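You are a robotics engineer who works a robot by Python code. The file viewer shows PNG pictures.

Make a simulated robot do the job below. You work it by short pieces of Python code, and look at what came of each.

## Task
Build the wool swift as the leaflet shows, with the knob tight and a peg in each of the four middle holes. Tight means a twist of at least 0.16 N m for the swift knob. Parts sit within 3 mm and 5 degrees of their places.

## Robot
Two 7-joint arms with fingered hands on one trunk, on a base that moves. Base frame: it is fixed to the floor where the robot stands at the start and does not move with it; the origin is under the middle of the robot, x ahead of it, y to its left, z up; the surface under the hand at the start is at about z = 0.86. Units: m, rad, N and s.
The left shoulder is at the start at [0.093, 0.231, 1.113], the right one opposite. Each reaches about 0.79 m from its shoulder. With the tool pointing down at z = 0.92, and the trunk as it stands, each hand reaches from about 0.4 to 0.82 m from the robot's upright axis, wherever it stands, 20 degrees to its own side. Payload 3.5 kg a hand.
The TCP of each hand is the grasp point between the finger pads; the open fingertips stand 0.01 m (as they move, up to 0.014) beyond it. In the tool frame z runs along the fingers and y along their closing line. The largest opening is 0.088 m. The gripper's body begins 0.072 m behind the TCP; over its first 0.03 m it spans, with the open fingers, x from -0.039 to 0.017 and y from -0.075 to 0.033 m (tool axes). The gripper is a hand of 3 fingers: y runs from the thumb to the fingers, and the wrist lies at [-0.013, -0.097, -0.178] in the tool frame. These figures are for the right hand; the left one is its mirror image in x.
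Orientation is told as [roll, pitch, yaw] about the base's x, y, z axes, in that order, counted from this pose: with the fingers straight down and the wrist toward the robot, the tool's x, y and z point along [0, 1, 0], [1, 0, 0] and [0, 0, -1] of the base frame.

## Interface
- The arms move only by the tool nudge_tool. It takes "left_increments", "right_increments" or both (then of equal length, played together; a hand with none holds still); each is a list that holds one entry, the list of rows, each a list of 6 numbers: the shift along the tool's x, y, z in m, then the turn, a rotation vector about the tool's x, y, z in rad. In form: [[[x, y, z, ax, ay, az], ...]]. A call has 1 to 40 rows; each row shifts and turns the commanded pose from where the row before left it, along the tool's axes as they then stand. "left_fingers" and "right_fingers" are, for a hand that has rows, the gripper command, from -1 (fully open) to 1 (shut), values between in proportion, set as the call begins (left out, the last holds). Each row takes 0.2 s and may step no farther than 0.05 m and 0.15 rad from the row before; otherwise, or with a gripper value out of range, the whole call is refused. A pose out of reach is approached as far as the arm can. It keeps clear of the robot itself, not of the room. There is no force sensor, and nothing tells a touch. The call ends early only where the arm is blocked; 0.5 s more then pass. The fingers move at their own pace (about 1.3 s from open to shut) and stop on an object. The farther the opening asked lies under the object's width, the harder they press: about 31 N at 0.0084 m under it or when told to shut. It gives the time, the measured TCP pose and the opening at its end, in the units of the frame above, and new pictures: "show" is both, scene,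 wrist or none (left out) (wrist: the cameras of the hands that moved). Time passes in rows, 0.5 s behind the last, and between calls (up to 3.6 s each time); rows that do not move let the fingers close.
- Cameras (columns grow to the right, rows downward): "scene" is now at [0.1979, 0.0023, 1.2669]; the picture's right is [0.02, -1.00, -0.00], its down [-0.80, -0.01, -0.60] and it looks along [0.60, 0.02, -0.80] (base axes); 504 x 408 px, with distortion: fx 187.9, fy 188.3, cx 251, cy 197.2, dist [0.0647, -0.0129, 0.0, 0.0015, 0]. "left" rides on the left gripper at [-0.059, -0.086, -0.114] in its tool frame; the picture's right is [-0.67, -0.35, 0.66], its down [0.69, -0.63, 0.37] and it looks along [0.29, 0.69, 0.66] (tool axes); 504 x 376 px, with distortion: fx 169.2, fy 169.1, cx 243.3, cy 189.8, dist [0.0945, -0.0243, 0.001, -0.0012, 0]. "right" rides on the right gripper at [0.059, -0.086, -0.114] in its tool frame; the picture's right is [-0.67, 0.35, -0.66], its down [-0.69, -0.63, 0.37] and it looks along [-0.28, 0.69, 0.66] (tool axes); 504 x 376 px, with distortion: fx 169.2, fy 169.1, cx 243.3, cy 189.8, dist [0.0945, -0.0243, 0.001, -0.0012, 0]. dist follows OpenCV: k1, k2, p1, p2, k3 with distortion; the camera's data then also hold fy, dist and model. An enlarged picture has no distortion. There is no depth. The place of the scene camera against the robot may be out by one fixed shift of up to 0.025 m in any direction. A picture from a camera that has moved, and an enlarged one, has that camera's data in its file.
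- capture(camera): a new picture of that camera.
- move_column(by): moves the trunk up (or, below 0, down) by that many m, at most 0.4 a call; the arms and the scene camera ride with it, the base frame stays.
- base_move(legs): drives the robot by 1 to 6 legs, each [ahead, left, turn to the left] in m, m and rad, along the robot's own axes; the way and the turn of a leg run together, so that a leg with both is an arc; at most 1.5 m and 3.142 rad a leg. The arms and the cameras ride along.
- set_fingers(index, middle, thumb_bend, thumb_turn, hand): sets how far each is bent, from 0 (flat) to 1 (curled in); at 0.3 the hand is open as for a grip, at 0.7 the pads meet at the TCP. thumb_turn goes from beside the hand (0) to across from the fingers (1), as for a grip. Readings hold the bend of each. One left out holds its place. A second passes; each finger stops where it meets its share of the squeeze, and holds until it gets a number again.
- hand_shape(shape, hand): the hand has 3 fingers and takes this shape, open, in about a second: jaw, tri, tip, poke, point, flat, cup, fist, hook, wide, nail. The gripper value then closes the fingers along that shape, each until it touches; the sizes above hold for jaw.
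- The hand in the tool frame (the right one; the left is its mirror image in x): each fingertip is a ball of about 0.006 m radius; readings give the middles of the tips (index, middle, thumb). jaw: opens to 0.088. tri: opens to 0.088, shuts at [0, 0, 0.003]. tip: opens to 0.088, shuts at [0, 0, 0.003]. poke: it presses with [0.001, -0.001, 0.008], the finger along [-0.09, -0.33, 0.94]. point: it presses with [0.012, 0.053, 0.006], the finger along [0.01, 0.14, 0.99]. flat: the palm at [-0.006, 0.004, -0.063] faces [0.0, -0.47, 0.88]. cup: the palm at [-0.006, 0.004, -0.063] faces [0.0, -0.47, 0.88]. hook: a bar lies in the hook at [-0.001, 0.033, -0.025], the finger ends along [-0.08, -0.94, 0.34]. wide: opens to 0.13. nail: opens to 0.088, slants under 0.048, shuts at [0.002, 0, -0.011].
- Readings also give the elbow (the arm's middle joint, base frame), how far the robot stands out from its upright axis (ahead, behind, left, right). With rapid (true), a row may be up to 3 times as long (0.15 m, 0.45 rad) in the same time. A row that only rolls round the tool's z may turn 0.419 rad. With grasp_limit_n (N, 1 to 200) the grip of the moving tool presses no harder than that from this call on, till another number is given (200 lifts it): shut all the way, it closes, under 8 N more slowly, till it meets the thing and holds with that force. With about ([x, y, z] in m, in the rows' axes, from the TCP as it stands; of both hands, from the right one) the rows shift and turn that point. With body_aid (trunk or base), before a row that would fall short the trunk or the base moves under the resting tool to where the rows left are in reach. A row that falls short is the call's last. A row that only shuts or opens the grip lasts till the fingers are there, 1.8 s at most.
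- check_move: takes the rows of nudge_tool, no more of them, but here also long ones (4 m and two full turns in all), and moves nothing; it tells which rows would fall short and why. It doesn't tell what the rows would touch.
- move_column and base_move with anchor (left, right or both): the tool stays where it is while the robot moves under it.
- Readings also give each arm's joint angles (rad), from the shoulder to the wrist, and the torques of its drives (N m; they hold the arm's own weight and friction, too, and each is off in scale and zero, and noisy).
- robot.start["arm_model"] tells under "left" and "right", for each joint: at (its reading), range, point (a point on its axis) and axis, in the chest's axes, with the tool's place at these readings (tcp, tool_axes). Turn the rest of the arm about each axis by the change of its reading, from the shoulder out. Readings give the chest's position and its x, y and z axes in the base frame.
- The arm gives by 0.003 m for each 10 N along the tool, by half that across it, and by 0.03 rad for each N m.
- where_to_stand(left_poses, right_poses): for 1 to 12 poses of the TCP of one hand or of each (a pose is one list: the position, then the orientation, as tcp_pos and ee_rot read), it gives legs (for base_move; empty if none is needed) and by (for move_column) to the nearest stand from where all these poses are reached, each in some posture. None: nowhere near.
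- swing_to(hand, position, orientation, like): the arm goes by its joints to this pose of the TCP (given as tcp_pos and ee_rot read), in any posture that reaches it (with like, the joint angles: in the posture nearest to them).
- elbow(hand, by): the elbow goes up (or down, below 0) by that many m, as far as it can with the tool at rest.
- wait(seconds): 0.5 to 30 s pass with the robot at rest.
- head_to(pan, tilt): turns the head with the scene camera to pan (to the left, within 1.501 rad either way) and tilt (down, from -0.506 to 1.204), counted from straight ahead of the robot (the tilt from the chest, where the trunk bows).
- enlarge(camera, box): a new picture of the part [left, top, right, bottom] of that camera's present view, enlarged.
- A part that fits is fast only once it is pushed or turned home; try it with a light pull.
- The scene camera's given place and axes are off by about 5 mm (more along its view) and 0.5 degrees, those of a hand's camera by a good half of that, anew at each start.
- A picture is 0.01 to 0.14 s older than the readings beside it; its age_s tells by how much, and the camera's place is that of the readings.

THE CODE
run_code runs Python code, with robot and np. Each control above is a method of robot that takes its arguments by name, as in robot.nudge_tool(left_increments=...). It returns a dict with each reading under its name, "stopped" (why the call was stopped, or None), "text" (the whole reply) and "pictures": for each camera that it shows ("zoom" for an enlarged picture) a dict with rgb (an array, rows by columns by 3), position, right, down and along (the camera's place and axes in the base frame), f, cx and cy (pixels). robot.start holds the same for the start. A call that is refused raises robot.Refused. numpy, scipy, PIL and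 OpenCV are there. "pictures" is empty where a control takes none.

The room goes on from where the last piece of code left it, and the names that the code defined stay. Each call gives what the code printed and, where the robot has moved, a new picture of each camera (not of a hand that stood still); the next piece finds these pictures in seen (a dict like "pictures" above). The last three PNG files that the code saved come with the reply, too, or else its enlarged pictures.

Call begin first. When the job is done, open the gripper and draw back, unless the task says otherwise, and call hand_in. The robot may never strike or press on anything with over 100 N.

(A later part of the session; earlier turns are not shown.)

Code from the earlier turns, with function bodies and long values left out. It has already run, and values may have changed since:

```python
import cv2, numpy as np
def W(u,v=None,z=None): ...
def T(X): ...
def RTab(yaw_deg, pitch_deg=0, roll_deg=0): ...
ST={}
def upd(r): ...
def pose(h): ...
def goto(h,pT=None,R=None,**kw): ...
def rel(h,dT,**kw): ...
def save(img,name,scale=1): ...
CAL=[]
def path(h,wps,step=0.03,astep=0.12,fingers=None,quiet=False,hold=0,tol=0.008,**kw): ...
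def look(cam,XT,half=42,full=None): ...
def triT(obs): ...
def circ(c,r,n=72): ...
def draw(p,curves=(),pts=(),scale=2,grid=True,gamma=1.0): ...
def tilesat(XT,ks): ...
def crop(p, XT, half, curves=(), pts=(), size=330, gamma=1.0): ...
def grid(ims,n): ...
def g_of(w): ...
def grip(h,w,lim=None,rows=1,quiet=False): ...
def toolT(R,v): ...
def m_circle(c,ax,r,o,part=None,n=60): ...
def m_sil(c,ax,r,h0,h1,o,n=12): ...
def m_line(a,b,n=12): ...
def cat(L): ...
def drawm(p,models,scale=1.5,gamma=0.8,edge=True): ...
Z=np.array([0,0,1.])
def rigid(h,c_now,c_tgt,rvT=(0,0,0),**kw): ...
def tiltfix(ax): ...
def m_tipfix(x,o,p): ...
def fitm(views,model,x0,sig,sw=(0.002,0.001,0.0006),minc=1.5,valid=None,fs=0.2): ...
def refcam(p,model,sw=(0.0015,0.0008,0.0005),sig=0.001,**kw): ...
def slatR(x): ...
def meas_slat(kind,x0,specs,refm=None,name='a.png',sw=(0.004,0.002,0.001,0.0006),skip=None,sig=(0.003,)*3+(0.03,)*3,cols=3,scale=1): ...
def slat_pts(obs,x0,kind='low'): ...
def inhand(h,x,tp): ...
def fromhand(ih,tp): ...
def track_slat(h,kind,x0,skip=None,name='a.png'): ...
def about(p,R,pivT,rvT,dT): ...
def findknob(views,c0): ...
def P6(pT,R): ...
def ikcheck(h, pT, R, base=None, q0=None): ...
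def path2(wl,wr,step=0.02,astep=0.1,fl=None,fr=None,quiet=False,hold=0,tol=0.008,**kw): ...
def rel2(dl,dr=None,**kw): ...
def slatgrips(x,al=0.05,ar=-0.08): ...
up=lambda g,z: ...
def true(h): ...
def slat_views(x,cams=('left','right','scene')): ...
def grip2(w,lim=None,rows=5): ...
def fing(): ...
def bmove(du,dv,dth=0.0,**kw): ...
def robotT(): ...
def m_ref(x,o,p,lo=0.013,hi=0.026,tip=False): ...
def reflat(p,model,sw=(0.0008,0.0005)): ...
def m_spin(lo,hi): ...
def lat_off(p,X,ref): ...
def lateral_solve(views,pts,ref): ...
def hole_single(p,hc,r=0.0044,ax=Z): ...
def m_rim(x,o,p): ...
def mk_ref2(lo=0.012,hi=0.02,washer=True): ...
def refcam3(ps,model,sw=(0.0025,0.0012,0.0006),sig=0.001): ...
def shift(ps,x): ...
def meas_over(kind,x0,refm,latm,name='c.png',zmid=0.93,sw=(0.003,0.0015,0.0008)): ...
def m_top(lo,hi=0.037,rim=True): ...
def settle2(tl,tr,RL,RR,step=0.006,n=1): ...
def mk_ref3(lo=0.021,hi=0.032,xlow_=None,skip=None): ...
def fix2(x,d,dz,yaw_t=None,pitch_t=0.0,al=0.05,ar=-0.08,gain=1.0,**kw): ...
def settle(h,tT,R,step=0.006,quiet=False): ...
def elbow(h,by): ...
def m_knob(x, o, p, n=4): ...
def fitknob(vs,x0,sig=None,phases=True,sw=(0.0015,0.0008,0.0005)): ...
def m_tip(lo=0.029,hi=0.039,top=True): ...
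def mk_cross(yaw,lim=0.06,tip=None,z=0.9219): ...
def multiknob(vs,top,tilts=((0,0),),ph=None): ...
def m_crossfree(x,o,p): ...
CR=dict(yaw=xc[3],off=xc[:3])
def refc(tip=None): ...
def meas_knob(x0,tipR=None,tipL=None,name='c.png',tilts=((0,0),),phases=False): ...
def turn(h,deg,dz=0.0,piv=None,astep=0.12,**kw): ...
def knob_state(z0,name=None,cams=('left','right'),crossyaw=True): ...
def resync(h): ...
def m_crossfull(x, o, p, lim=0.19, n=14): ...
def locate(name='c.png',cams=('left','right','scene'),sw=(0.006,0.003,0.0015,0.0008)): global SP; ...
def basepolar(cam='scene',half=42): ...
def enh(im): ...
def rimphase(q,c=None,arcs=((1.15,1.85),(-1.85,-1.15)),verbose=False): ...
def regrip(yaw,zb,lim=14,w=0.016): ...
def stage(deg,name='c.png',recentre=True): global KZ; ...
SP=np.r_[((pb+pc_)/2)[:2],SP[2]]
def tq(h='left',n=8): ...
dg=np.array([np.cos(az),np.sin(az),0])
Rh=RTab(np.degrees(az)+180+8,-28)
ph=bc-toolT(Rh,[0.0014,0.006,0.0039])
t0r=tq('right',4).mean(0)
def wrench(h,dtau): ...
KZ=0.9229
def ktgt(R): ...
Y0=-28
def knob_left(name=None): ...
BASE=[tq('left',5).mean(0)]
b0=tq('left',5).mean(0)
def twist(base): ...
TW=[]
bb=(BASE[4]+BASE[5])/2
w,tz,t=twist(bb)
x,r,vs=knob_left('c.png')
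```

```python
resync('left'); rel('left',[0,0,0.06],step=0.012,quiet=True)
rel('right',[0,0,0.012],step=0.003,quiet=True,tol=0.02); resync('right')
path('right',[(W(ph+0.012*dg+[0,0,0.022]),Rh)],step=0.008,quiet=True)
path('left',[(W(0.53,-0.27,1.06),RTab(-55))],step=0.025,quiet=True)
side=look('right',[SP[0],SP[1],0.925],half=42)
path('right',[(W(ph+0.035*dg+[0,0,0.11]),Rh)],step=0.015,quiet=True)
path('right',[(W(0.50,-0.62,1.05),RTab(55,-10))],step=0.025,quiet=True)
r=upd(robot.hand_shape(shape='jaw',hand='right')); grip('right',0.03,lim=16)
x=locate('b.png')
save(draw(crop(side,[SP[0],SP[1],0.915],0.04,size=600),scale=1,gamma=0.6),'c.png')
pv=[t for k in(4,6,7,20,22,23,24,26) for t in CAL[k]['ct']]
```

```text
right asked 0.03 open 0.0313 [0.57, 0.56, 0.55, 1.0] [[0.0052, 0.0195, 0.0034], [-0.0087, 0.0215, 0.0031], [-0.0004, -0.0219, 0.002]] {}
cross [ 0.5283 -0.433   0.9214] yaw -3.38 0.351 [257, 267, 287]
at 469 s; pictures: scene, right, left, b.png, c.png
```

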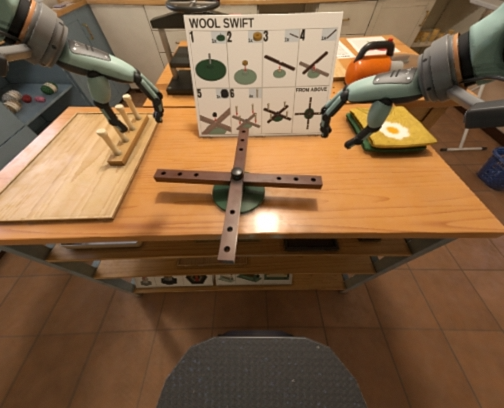

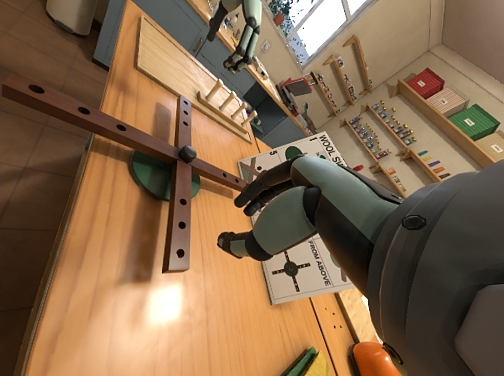

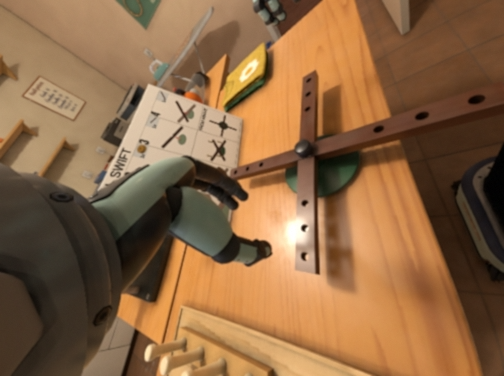

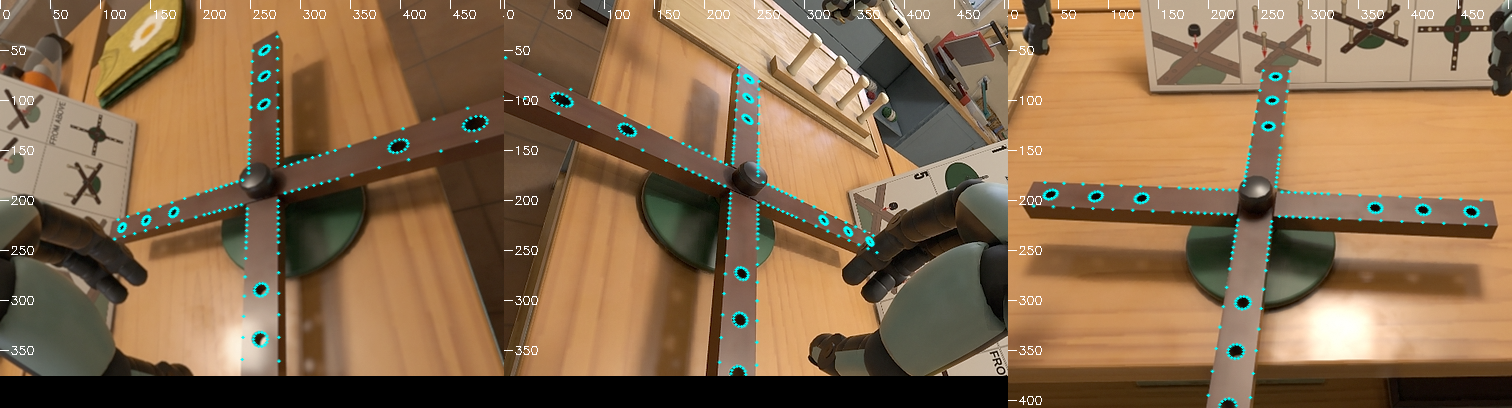

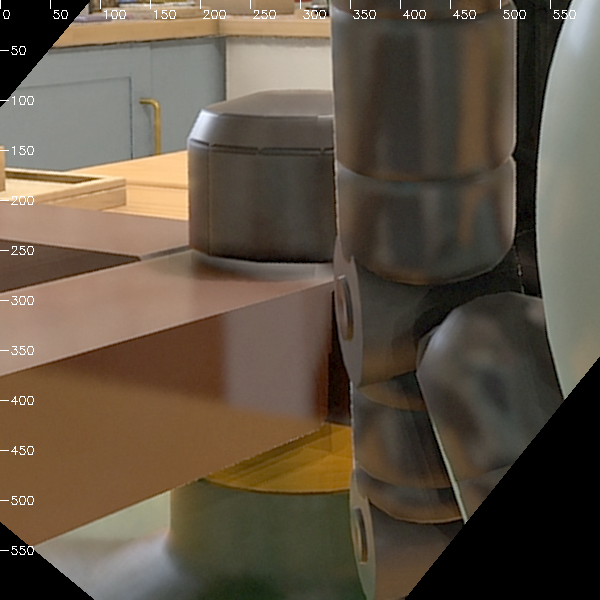

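```python
PEG=[]
def m_shank(x,o,p): 
    return m_sil(np.array([x[0],x[1],0.8885]),[x[2],x[3],1],x[4],0.014,0.055,o,n=14)
for i,u in enumerate((0.649,0.709,0.769,0.829)):
    c=[u,-0.081+0.0015*i,0.925]
    vs_=tilesat(c,[4,6,20,22,23,24] if i<2 else [6,20,22,23,24])
    x,r,n=fitm(vs_,m_shank,[c[0],c[1],0,0,0.0075],[0.003,0.003,0.02,0.02,0.002],sw=(0.003,0.0015,0.0008)); print(x,r,n); PEG.append(x)
c=np.array([PEG[0][0],PEG[0][1],0.925])
ims=[]
for k in(22,24,23):
    q=crop(tilesat(c,[k]),c,0.048,size=640)
    ims.append(draw(q,[circ([c[0],c[1],z],r) for z,r in[(0.8885,0.009),(0.962,0.008)]],scale=1))
save(grid(ims,3),'c.png')
```

```text
[ 0.6494 -0.0813 -0.0194 -0.0083  0.0078] 0.279 [28, 21, 12, 1, 28, 28, 20, 12]
[ 0.7085 -0.0798 -0.0043 -0.0062  0.0079] 0.227 [28, 23, 9, 27, 28, 28, 28]
[ 0.7692 -0.078  -0.0098  0.0001  0.0079] 0.322 [25, 6, 28, 28, 28, 28]
[ 0.828  -0.0773  0.0012  0.0115  0.0081] 0.236 [27, 5, 28, 28, 28, 28]
at 469 s; pictures: c.png
```

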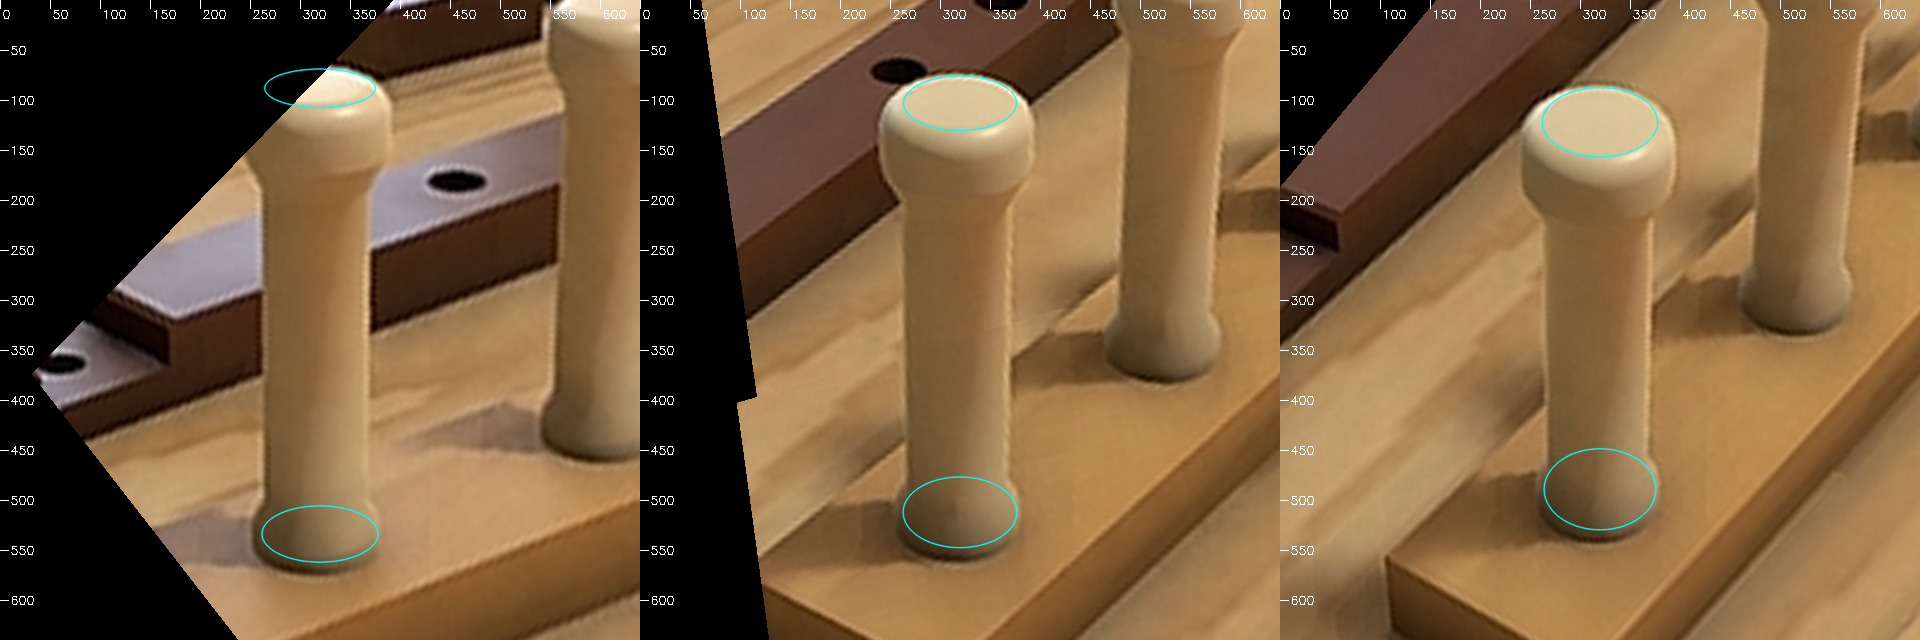

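```python
resync('left'); resync('right')
goto('left',[0.53,-0.27,1.10],RTab(-60),quiet=True)
bmove(0.0,0.13)
resync('left'); resync('right')
Rp=RTab(-65)
def peg_views(c,cams=('left','scene','right')): return [look(cm,c,half=50 if cm=='left' else 42) for cm in cams]
def mk_peg(pin=False,grip=None,head=True):
    def m(x,o,p):
        c=x[:3]; ax=np.array([x[3],x[4],1.]); ax/=np.linalg.norm(ax); L=[]
        L.append(m_sil(c,ax,0.0079,0.011,0.032,o,n=14))
        if grip is None: L.append(m_sil(c,ax,0.0079,0.034,0.056,o,n=10))
        L.append(m_circle(c+0.001*ax,ax,0.0098,o,part=(-1.3,1.3),n=20))
        if head:
            L.append(m_sil(c,ax,0.0105,0.066,0.072,o,n=6)); L.append(m_circle(c+0.0738*ax,ax,0.0097,o,part=(2.0,2*np.pi-2.0),n=14))
        if pin: L.append(m_sil(c,ax,PIN['r'],-PIN['L']+0.003,-0.006,o,n=8))
        return cat(L)
    return m
PIN=dict(r=0.005,L=0.015)
def approach_peg(i,Rp,zg=0.928):
    c=np.array([PEG[i][0],PEG[i][1],0.8862]); g=c-toolT(Rp,[0.002,0.0,0])
    grip('left',0.042,quiet=True); resync('left')
    path('left',[(W(g[0]-0.01,g[1],1.04),Rp),(W(g[0],g[1],0.99),Rp)],step=0.025,quiet=True)
    vs=peg_views(c+[0,0,0.04],('left','scene')); m=mk_peg()
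    x,r,n=fitm(vs,m,np.r_[c,PEG[i][2:4]],[0.003,0.003,0.001,0.02,0.02],sw=(0.003,0.0015,0.0008)); print('peg',x,r,n,'elbow',T(ST['left_elbow']))
    g=x[:3]+np.array([x[3],x[4],0])*0.04-toolT(Rp,[0.002,0.0,0]); resync('left')
    goto('left',[g[0],g[1],zg+0.012],Rp,step=0.012,quiet=True); resync('left')
    settle('left',[g[0],g[1],zg],Rp,step=0.006)
    v2=peg_views(c+[0,0,0.04])
    save(grid([drawm(q,[(m,x)],scale=1) for q in vs+v2],3),'c.png')
    return x
xp=approach_peg(0,Rp)
```

```text
robot [ 0.0294 -0.3561] 0.006 None {}
peg [ 0.6485 -0.0814  0.8876  0.0001 -0.0003] 0.149 [93, 94] elbow [0.3394 0.0857 1.131 ]
left err mm [-0.1  1.2  1.6]
at 477 s; pictures: scene, right, left, c.png
```

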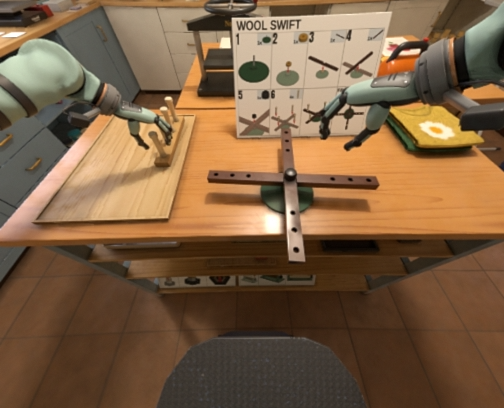

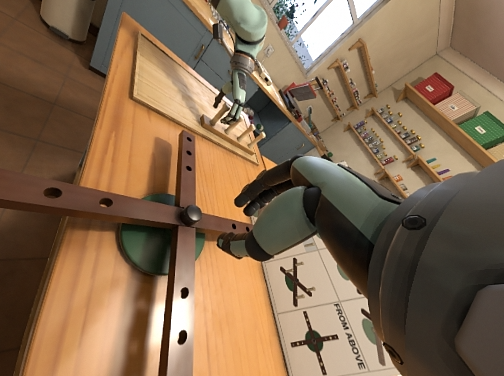

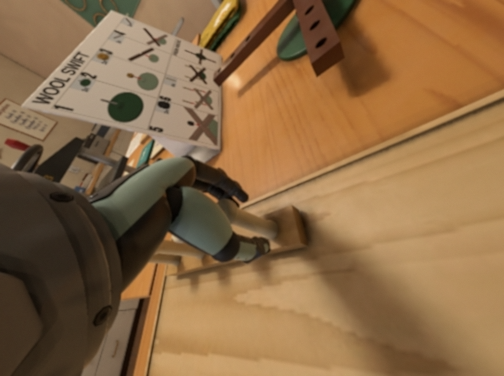

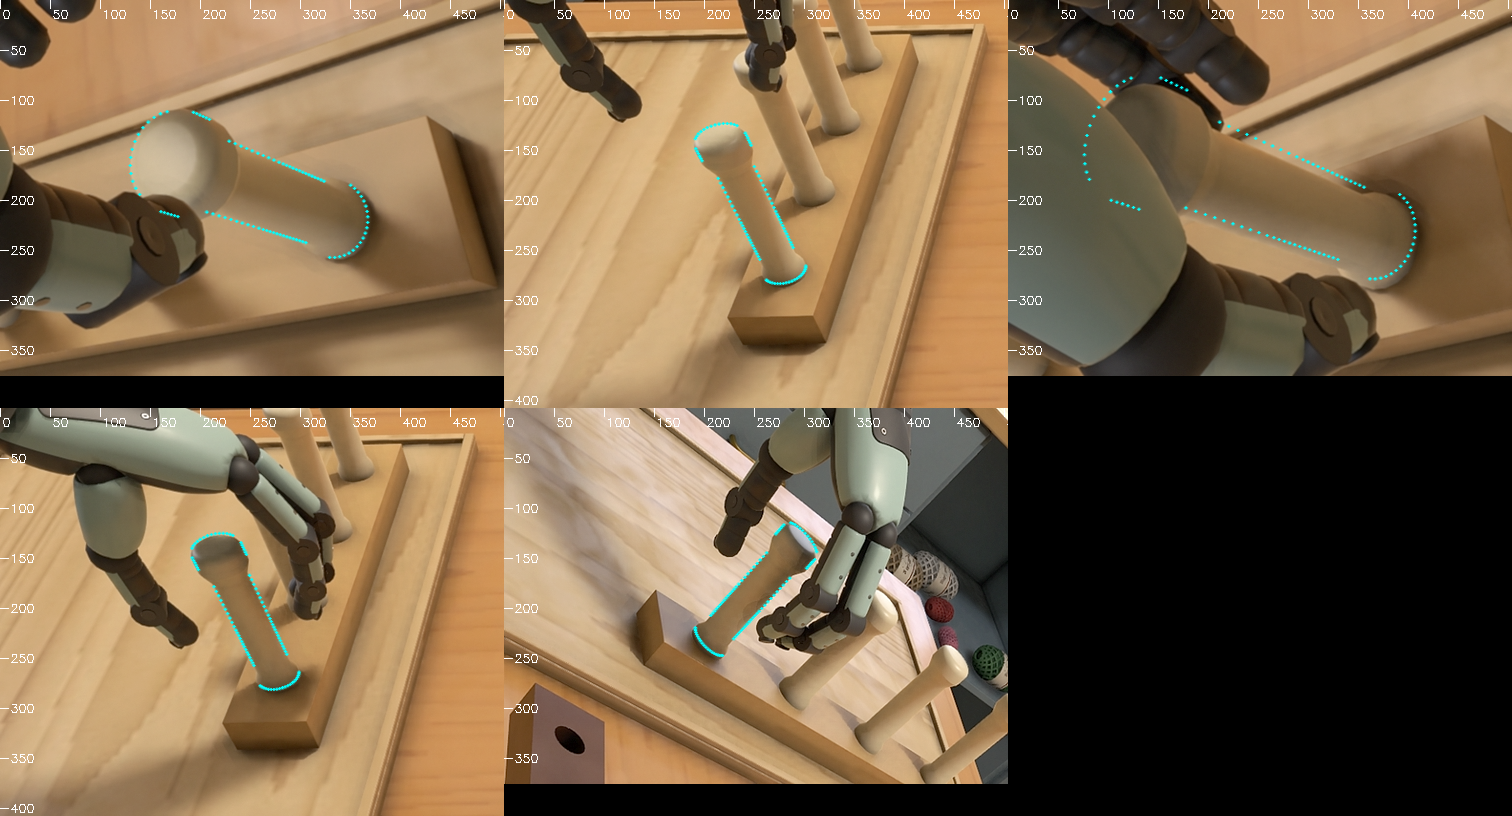

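```python
rel('left',[0,-0.001,-0.001],quiet=True)
t0=tq('left',2).mean(0)
grip('left',0.006,lim=12,rows=6)
print(wrench('left',tq('left',2).mean(0)-t0).round(2))
rel('left',[0,0,0.008],step=0.002,quiet=True)
print(wrench('left',tq('left',2).mean(0)-t0).round(2),ST['left_opening'],ST['left_fingertips'])
c=xp[:3]+[0,0,0.04]; v2=peg_views(c)
save(grid([draw(q,scale=1.2) for q in v2],3),'c.png')
```

```text
left asked 0.006 open 0.0098 [0.7, 0.66, 0.65, 1.0] [[-0.0045, 0.0074, 0.0016], [0.0088, 0.0105, 0.0029], [-0.0005, -0.0115, 0.0016]] {}
[ 0.19  0.21 -0.36 -0.07  0.02 -0.02]
[ 0.89  0.2  -0.32 -0.05  0.14 -0.06] 0.0099 [[-0.0039, 0.0068, 0.0029], [0.01, 0.0108, 0.0031], [0.0, -0.0109, 0.0017]]
at 483 s; pictures: scene, left, c.png
```

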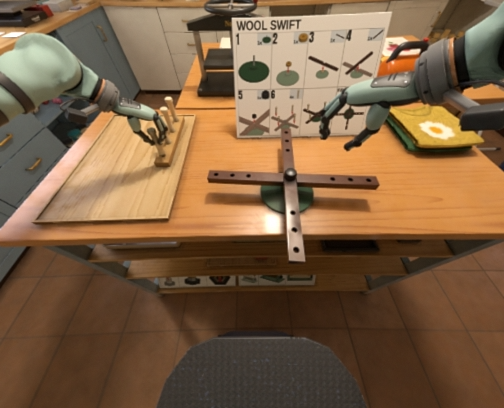

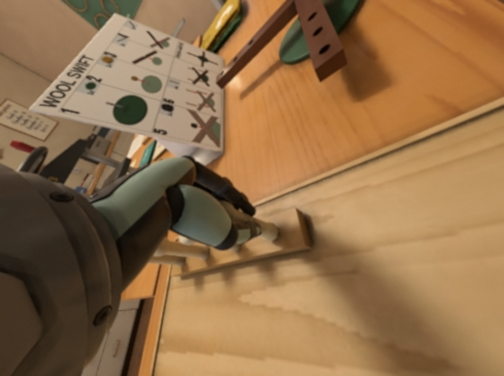

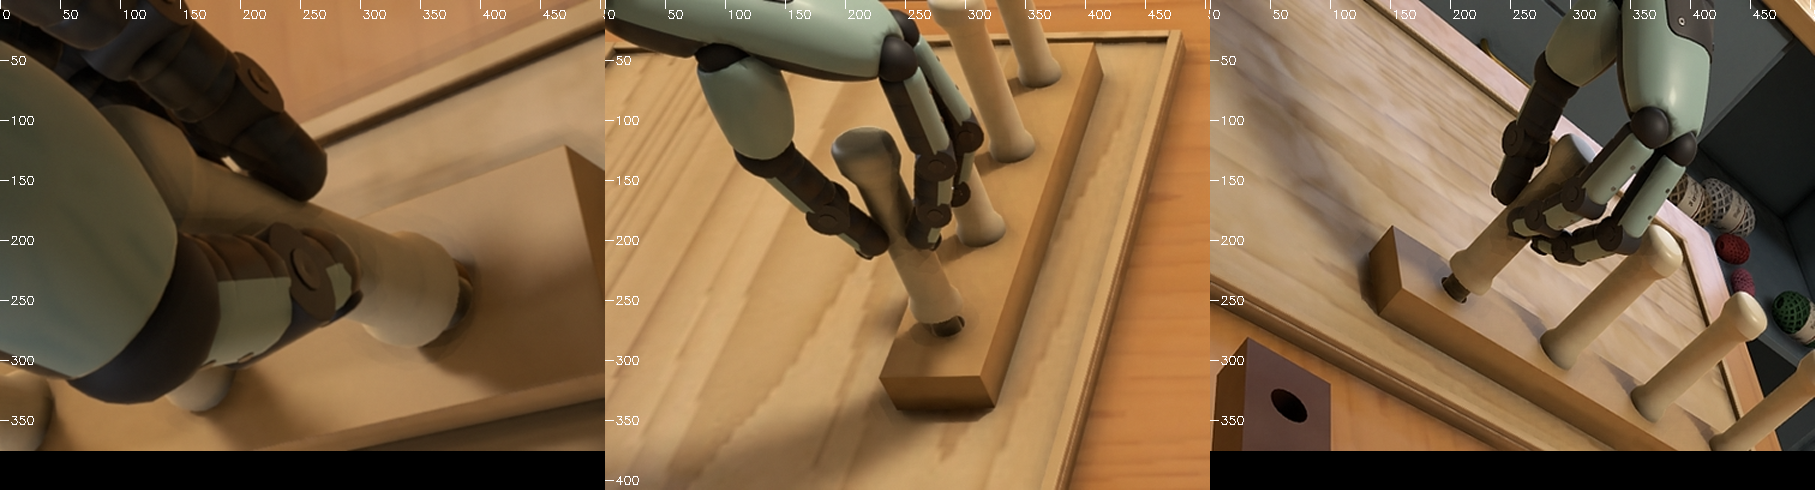

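```python
rel('left',[0,0,0.016],step=0.004,quiet=True)
rel('left',[-0.02,0,0.085],step=0.015,quiet=True)
def hole(k):
    a=CR['yaw']+k*np.pi/2; return np.array([SP[0]+0.14*np.cos(a),SP[1]+0.14*np.sin(a),0.9219])
HP=hole(1); print(HP)
Ri=RTab(-35)
g=HP-toolT(Ri,[0.003,0,0])
path('left',[(W(g[0],g[1],1.04),Ri),(W(g[0],g[1],1.0),Ri)],step=0.02)
resync('right'); goto('right',[HP[0]+0.085,HP[1]-0.15,0.99],RTab(65,-30),step=0.025)
fing()
mid=HP+[0,0,0.035]
vs=[look('left',mid,half=55),look('right',mid+[0,0,0.02],half=70),look('scene',mid,half=42)]
save(grid([draw(q,[circ(HP,0.0055)],scale=1.4,gamma=0.8) for q in vs],2),'c.png')
```

```text
[ 0.5366 -0.2932  0.9219]
left T [ 0.5333 -0.2943  0.9996] rpy [  0.     0.11 -35.41] open 0.0064 err mm [-1.6  1.4 -0.4] rot [ 0.07  0.09 -0.41] q [1.916, 1.089, -1.419, 2.009, 1.702, -1.173, 1.171]
right T [ 0.623  -0.4412  0.9903] rpy [  0.34 -29.79  64.92] open 0.0311 err mm [1.4 2.  0.3] rot [-0.06  0.36  0.09] q [1.265, 1.072, -0.859, 1.656, 2.147, -0.737, -0.365]
left 0.0074 [[-0.005, 0.0063, 0.0028], [0.0091, 0.011, 0.0039], [-0.0004, -0.011, 0.0025]]
right 0.0311 [[0.0054, 0.0208, 0.0031], [-0.0093, 0.0207, 0.0043], [-0.0003, -0.0215, 0.0012]]
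at 492 s; pictures: scene, right, left, c.png
```

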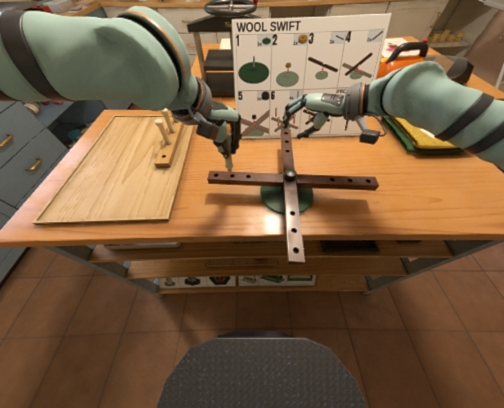

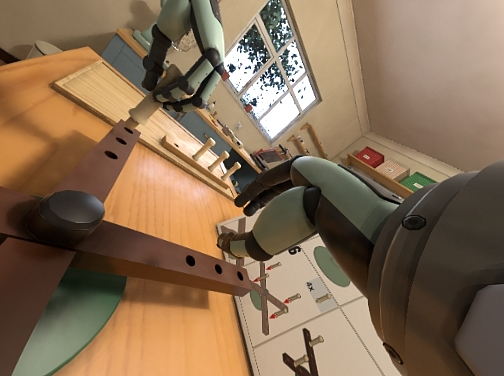

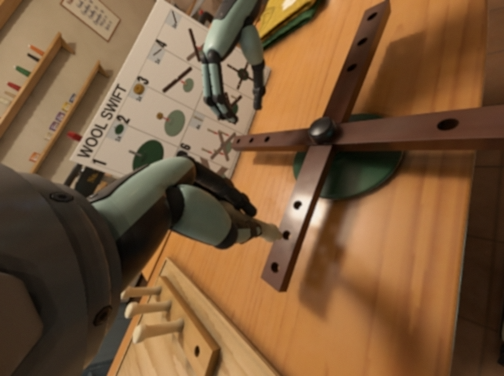

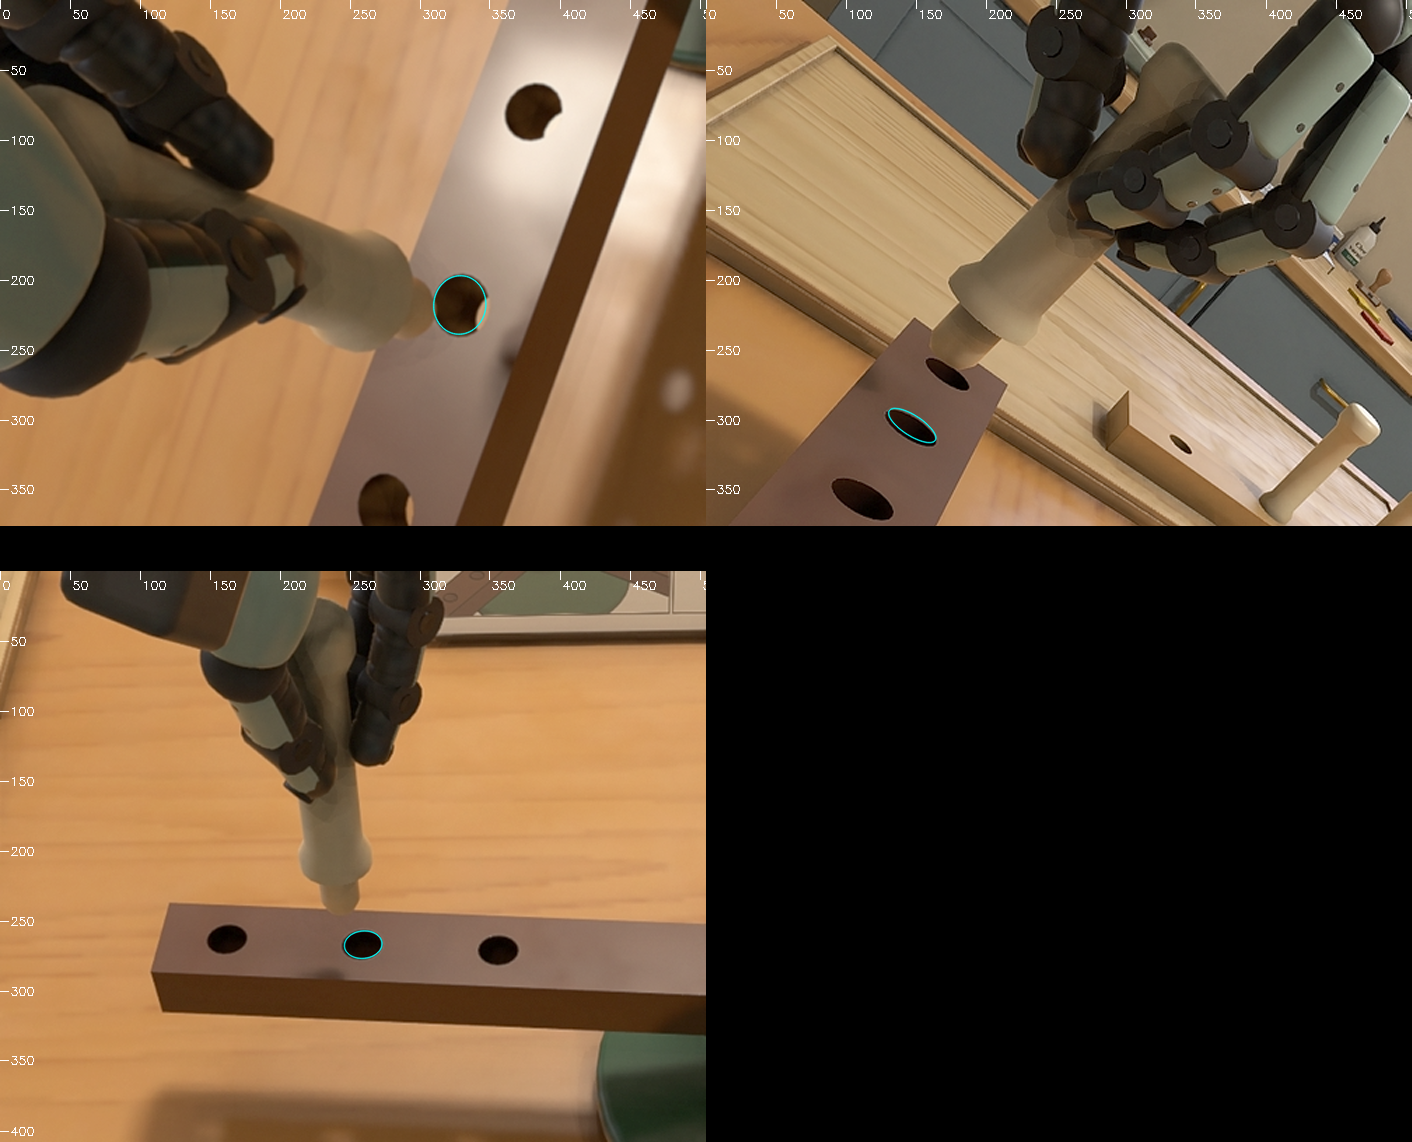

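```python
def mk_arm(k,target=True):
    def m(x,o,p):
        a=CR['yaw']+k*np.pi/2; d=np.array([np.cos(a),np.sin(a),0]); nn=np.array([-d[1],d[0],0]); c=hole(k)+x[:3]; L=[]
        for s in((-0.04,0,0.04) if target else (-0.04,0.04)): L.append(m_circle(c+s*d,Z,0.0059,o,n=24))
        for s in(1,-1): L.append(m_line(c+s*0.014*nn-0.055*d,c+s*0.014*nn+0.055*d,20))
        return cat(L)
    return m
def m_pegh(x,o,p):
    c=x[:3]; ax=np.array([x[3],x[4],1.]); ax/=np.linalg.norm(ax); rp,Lp=(x[5],x[6]) if len(x)>5 else (PIN['r'],PIN['L']); L=[]
    L.append(m_sil(c,ax,0.0079,0.011,0.028,o,n=14))
    L.append(m_circle(c+0.001*ax,ax,0.0098,o,part=(-1.45,1.45),n=20))
    if p.get('pin',True):
        L.append(m_sil(c,ax,rp,-Lp+0.003,-0.005 if p['cam']!='left' else -0.009,o,n=8))
        L.append(m_circle(c-Lp*ax,ax,rp-0.0012,o,part=(-1.0,1.0),n=10))
    if p['cam']!='left': L.append(m_sil(c,ax,0.0079,0.05,0.06,o,n=5)); L.append(m_sil(c,ax,0.0105,0.066,0.072,o,n=4))
    return cat(L)
ma=mk_arm(1)
for q in vs: print(refcam(q,ma,sw=(0.002,0.001,0.0005)))
Xb,e=triT([(vs[0],(262,210)),(vs[1],(205,218)),(vs[2],(240,206))]); print(Xb,e)
Xs,e=triT([(vs[1],(250,170)),(vs[2],(236,140))]); print(Xs,e)
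best=[]
for tu,tv in[(0,0),(0.05,0),(-0.05,0),(0,0.05),(0,-0.05)]:
    best.append(fitm(vs,m_pegh,np.r_[Xb,tu,tv,0.0055,0.015],[0.002]*3+[0.05,0.05,0.001,0.003],sw=(0.002,0.001,0.0006)))
best.sort(key=lambda a:a[1]); print(best[:3]); xq=best[0][0]
save(grid([drawm(q,[(ma,np.zeros(3)),(m_pegh,xq)],scale=1.4) for q in vs],2),'c.png')
```

```text
(array([-0.27,  0.03, -0.19]), 0.117, [96])
(array([ 0.07, -0.34, -0.64]), 0.044, [108])
(array([-0.11,  0.28, -0.09]), 0.18, [111])
[ 0.5334 -0.2895  0.9589] [0.94 0.81 0.3 ]
[ 0.5367 -0.2912  0.9849] [2.83 2.83]
[(array([ 0.5341, -0.2895,  0.9565,  0.0581, -0.0065,  0.0054,  0.0149]), 0.081, [69, 88, 85]), (array([ 0.5341, -0.2895,  0.9565,  0.0583, -0.0066,  0.0054,  0.0149]), 0.083, [69, 88, 84]), (array([ 0.5341, -0.2894,  0.9565,  0.0584, -0.0065,  0.0054,  0.0149]), 0.083, [68, 88, 85])]
at 492 s; pictures: c.png
```

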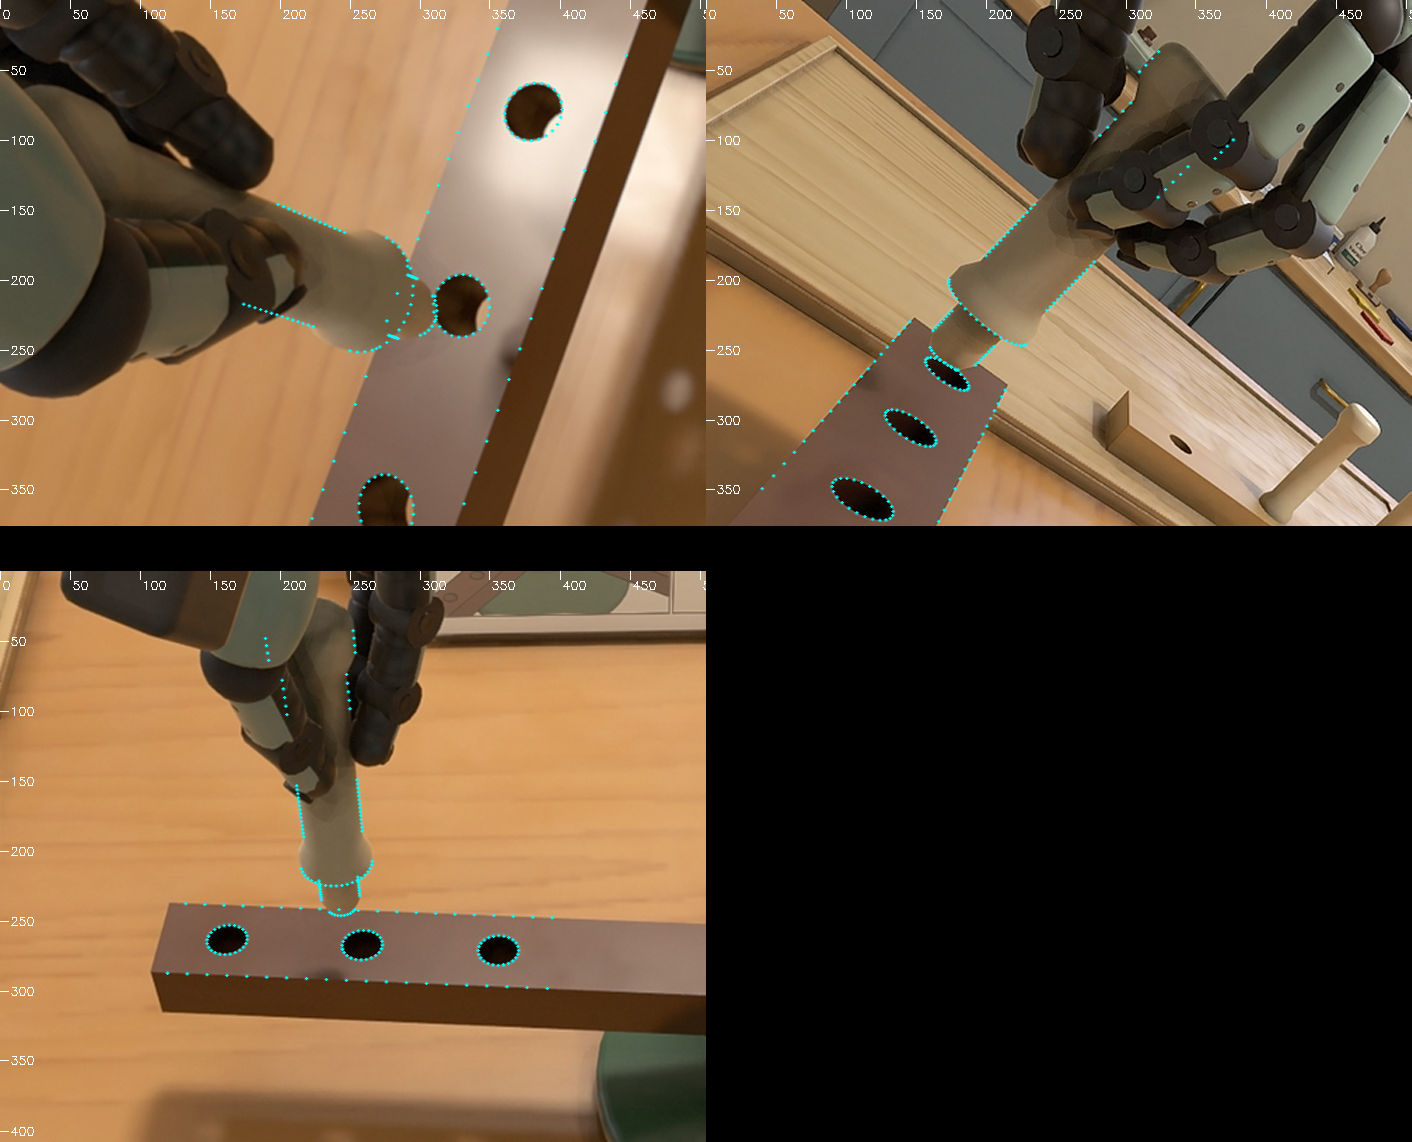

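```python
PIN=dict(r=0.0054,L=0.015)
def pegax(x):
    ax=np.array([x[3],x[4],1.]); return ax/np.linalg.norm(ax)
def meas_peg(k,x0,name='c.png',multi=False,pin=True,cams=('left','right','scene'),armsw=(0.002,0.001,0.0005)):
    HP=hole(k); mid=HP+[0,0,max(0.012,(x0[2]-HP[2])*0.8)]
    vs=[look(c,mid+([0,0,0.02] if c=='right' else 0),half={'left':55,'right':65,'scene':42}[c]) for c in cams]
    ma=mk_arm(k,target=x0[2]-HP[2]>0.03); out=[]
    for q in vs:
        q['pin']=pin; out.append(refcam(q,ma,sw=armsw))
    st=[np.zeros(5)]+([np.array(a) for a in[(0.003,0,0,0,0),(-0.003,0,0,0,0),(0,0.003,0,0,0),(0,-0.003,0,0,0),(0,0,0.002,0,0),(0,0,-0.002,0,0),(0.003,0.003,0,0,0),(-0.003,0.003,0,0,0),(0.003,-0.003,0,0,0),(-0.003,-0.003,0,0,0)]] if multi else [np.array(a) for a in[(0,0,0.0015,0,0),(0,0,-0.0015,0,0)]])
    res=[fitm(vs,m_pegh,x0[:5]+s,[0.002]*3+[0.05,0.05],sw=(0.003,0.0015,0.0008,0.0005) if multi else (0.002,0.001,0.0006)) for s in st]
    res.sort(key=lambda a:a[1]); x,r,n=res[0]; tip=x[:3]-0.015*pegax(x)
    print('cams',[(o[0].round(1).tolist(),o[1]) for o in out]); print('  tip off mm',((tip-HP)*1000).round(2),'collar',((x[:3]-HP)*1000).round(2),'tilt deg',np.degrees(x[3:5]).round(1),r,n,'open',ST['left_opening'])
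    if name: save(grid([drawm(q,[(ma,np.zeros(3)),(m_pegh,x)],scale=1) for q in vs],3),name)
    return x,r
def peg_to(k,x,h,tilt=True,step=0.004):
    tip=x[:3]-0.015*pegax(x); tg=hole(k)+[0,0,h]; resync('left')
    rigid('left',tip,tg,tiltfix(pegax(x)) if tilt else (0,0,0),step=step,quiet=True)
    ax=Z if tilt else pegax(x)
    return np.r_[tg+0.015*ax,ax[0],ax[1]]
x0=peg_to(1,xq,0.008); xq,r=meas_peg(1,x0)
x0=peg_to(1,xq,0.0025,tilt=np.abs(xq[3:5]).max()>0.015); xq,r=meas_peg(1,x0)
```

```text
cams [([0.5, 1.0, 0.4], 0.08), ([0.3, -0.0, -0.0], 0.049), ([-0.0, 0.3, 0.0], 0.129)]
  tip off mm [ 1.04 -0.08  8.44] collar [ 0.73  0.13 23.43] tilt deg [-1.2  0.8] 0.098 [69, 83, 87] open 0.0083
cams [([0.0, 0.4, -0.0], 0.092), ([0.1, -0.2, -0.4], 0.029), ([-0.1, 0.2, -0.1], 0.146)]
  tip off mm [-0.14 -0.29  3.1 ] collar [-0.11 -0.2  18.1 ] tilt deg [0.1 0.4] 0.122 [69, 90, 86] open 0.0078
at 494 s; pictures: scene, left, c.png
```

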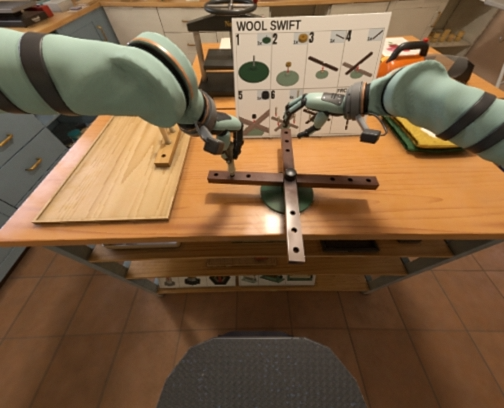

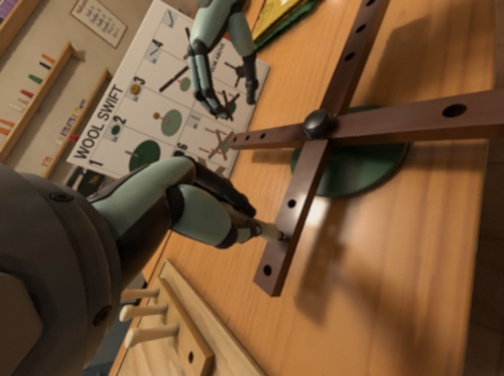

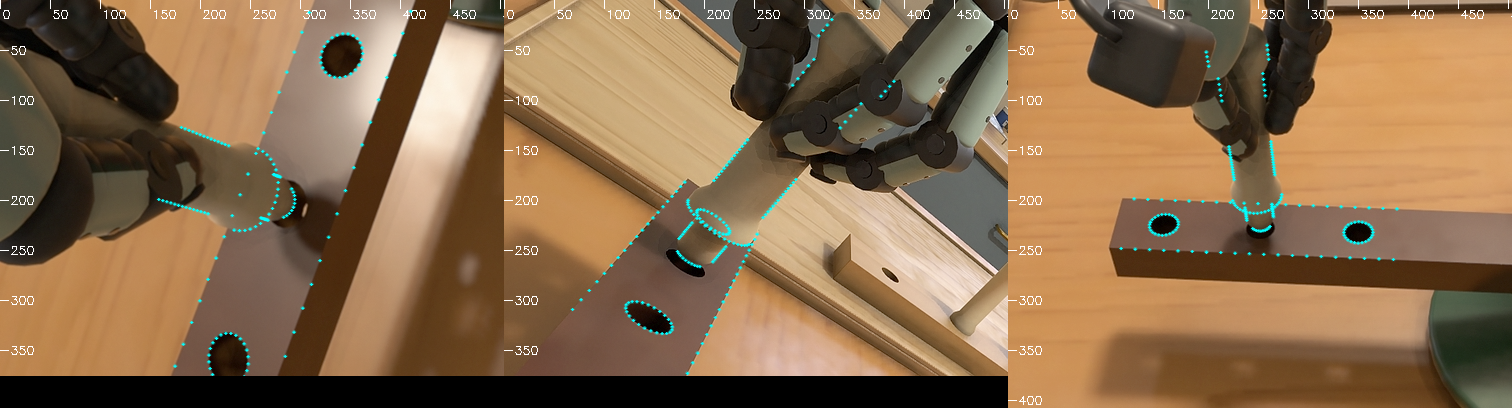

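```python
t0=tq('left',3).mean(0)
for i,dz in enumerate((-0.006,-0.004,-0.004,-0.003)):
    z0=xq[2]; d=(xq[:3]-0.015*pegax(xq)-HP)[:2]*(0.7 if i==0 else 0)
    rel('left',[-d[0],-d[1],dz],step=0.0015,quiet=True)
    w=wrench('left',tq('left',3).mean(0)-t0); print('F',w[:3].round(1))
    xq,r=meas_peg(1,np.r_[HP[:2],z0+dz,xq[3:5]],pin=False)
    if w[2]<-3 or z0-xq[2]<-dz*0.5: break
```

```text
F [-1.   0.4 -0. ]
cams [([-0.2, 0.1, -0.1], 0.082), ([-0.3, -0.1, -0.3], 0.081), ([-0.3, 0.2, -0.3], 0.111)]
  tip off mm [ 0.42  0.6  -3.42] collar [ 0.38  0.63 11.58] tilt deg [-0.1  0.1] 0.079 [45, 62, 61] open 0.0068
F [-0.4  0.2  0.1]
cams [([-0.8, 1.3, -0.5], 0.097), ([-0.3, -0.1, -0.3], 0.069), ([-0.3, 0.2, -0.3], 0.111)]
  tip off mm [ 0.46 -0.15 -6.51] collar [ 0.41 -0.22  8.49] tilt deg [-0.2 -0.3] 0.079 [48, 64, 60] open 0.0068
F [-1.2  0.3  0.3]
cams [([0.1, 1.0, 0.0], 0.105), ([0.2, -0.1, -0.3], 0.019), ([-0.0, 0.2, -0.0], 0.162)]
  tip off mm [ -0.23  -0.33 -11.69] collar [-0.15 -0.32  3.31] tilt deg [0.3 0. ] 0.106 [47, 64, 61] open 0.0059
F [-1.3  0.3 -0.1]
cams [([0.4, 0.9, 0.3], 0.106), ([0.4, -0.2, -0.4], 0.06), ([0.1, 0.1, 0.1], 0.154)]
  tip off mm [  0.56   0.68 -14.2 ] collar [0.54 0.64 0.79] tilt deg [-0.1 -0.2] 0.112 [48, 62, 58] open 0.0066
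at 505 s; pictures: scene, left, c.png
```

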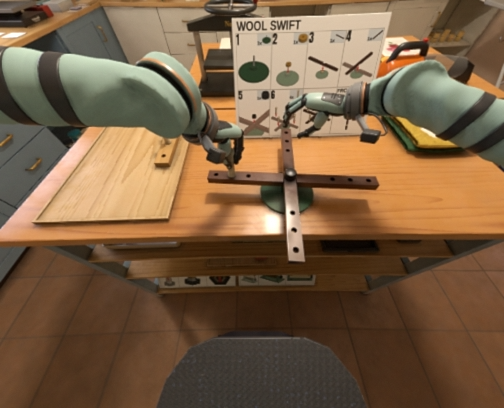

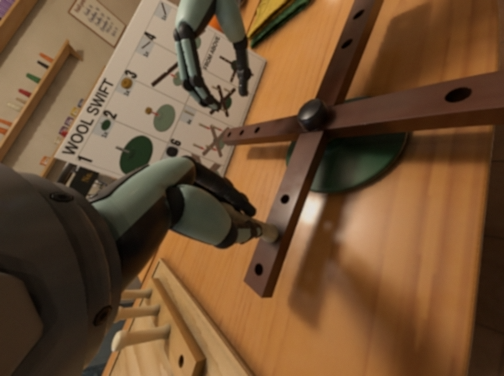

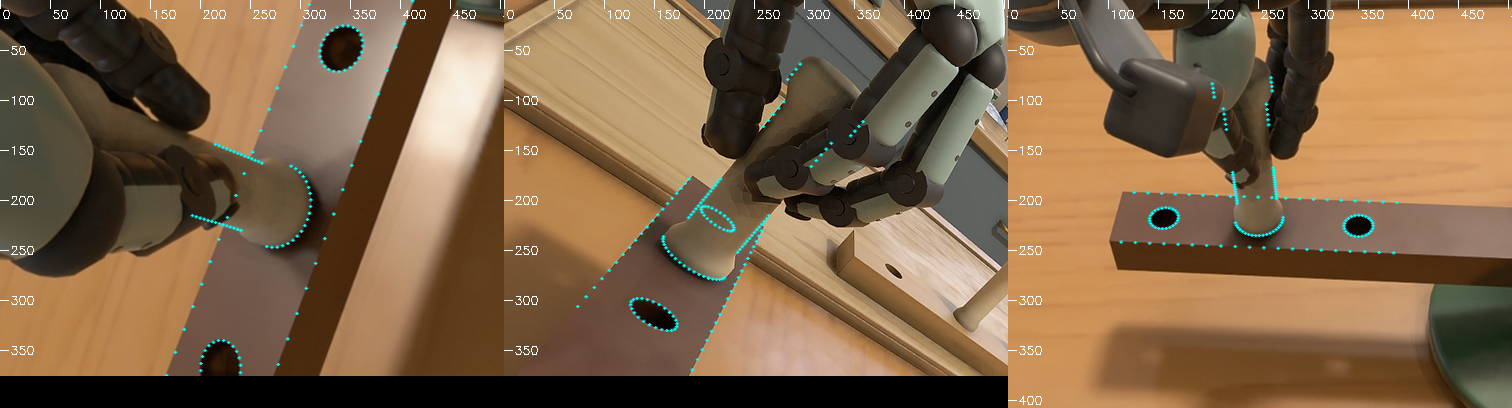

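```python
for dz in(-0.0015,-0.0015):
    rel('left',[0,0,dz],step=0.001,quiet=True)
    w=wrench('left',tq('left',3).mean(0)-t0); print('F',w[:3].round(1))
    xq,r=meas_peg(1,np.r_[HP[:2],HP[2]+0.0002,xq[3:5]],pin=False,armsw=(0.003,0.0015,0.0006))
    if w[2]<-2: break
```

```text
F [-1.4  0.6 -0. ]
cams [([0.6, 0.2, 0.4], 0.138), ([0.7, -0.3, -0.4], 0.108), ([0.2, 0.1, 0.2], 0.168)]
  tip off mm [  0.7    0.6  -16.09] collar [ 0.62  0.49 -1.09] tilt deg [-0.3 -0.4] 0.157 [47, 63, 60] open 0.0066
F [-2.2  0.9 -0.1]
cams [([0.1, 0.6, -0.1], 0.09), ([0.7, -0.5, -0.9], 0.113), ([-0.2, 0.2, -0.2], 0.14)]
  tip off mm [  0.85   0.55 -16.21] collar [ 0.72  0.39 -1.21] tilt deg [-0.5 -0.6] 0.136 [47, 64, 61] open 0.0066
at 510 s; pictures: scene, left, c.png
```

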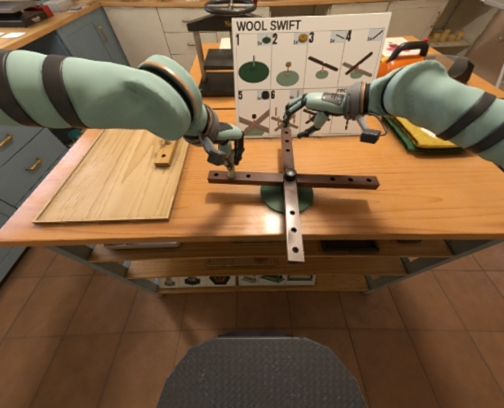

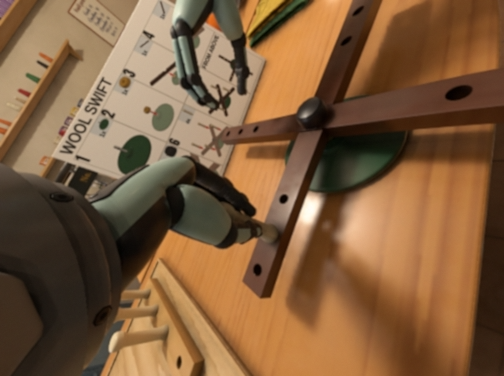

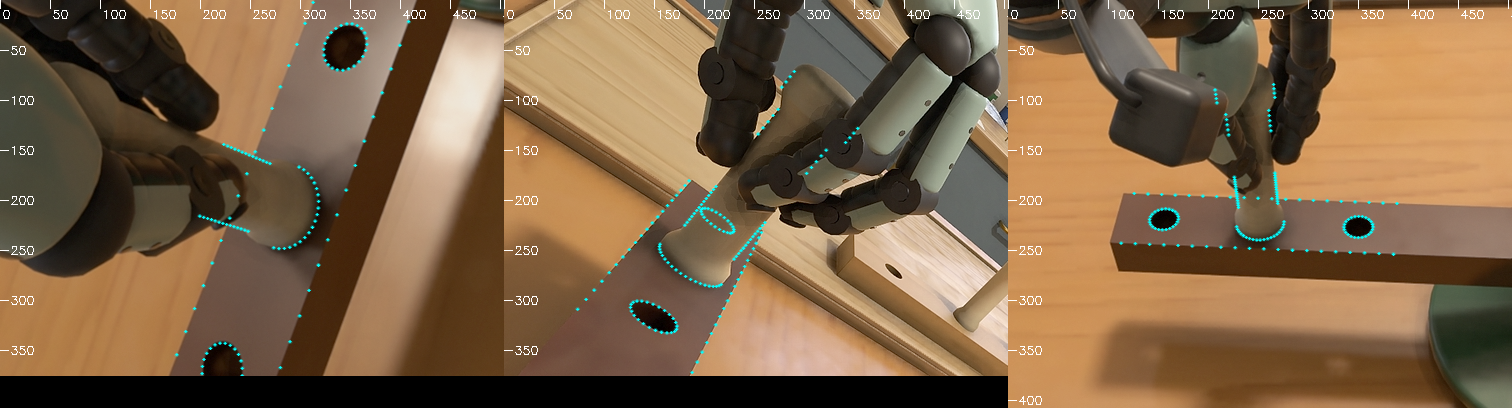

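```python
rel('left',[0,0,0.0008],quiet=True)
grip('left',0.044,rows=4,quiet=True); resync('left')
rel('left',[0,0,0.065],step=0.01,quiet=True)
def check_peg(k,name='c.png',cams=('left','right','scene')):
    HP=hole(k); vs=[look(c,HP+[0,0,0.035],half={'left':60,'right':65,'scene':42}[c]) for c in cams]; ma=mk_arm(k,target=False)
    for q in vs: refcam(q,ma,sw=(0.003,0.0015,0.0006))
    m=mk_peg(); x,r,n=fitm(vs,m,np.r_[HP,0,0],[0.001]*3+[0.04,0.04],sw=(0.003,0.0015,0.0006))
    print('peg',k,'collar off',((x[:3]-HP)*1000).round(2),'tilt',np.degrees(x[3:5]).round(1),r,n)
    if name: save(grid([drawm(q,[(ma,np.zeros(3)),(m,x)],scale=1) for q in vs],3),name)
locate('b.png'); check_peg(1)
```

```text
cross [ 0.5286 -0.4328  0.9211] yaw -3.55 0.354 [206, 143, 283]
peg 1 collar off [0.08 0.44 0.36] tilt [ 0.6 -0.3] 0.216 [94, 94, 94]
at 514 s; pictures: scene, left, b.png, c.png
```

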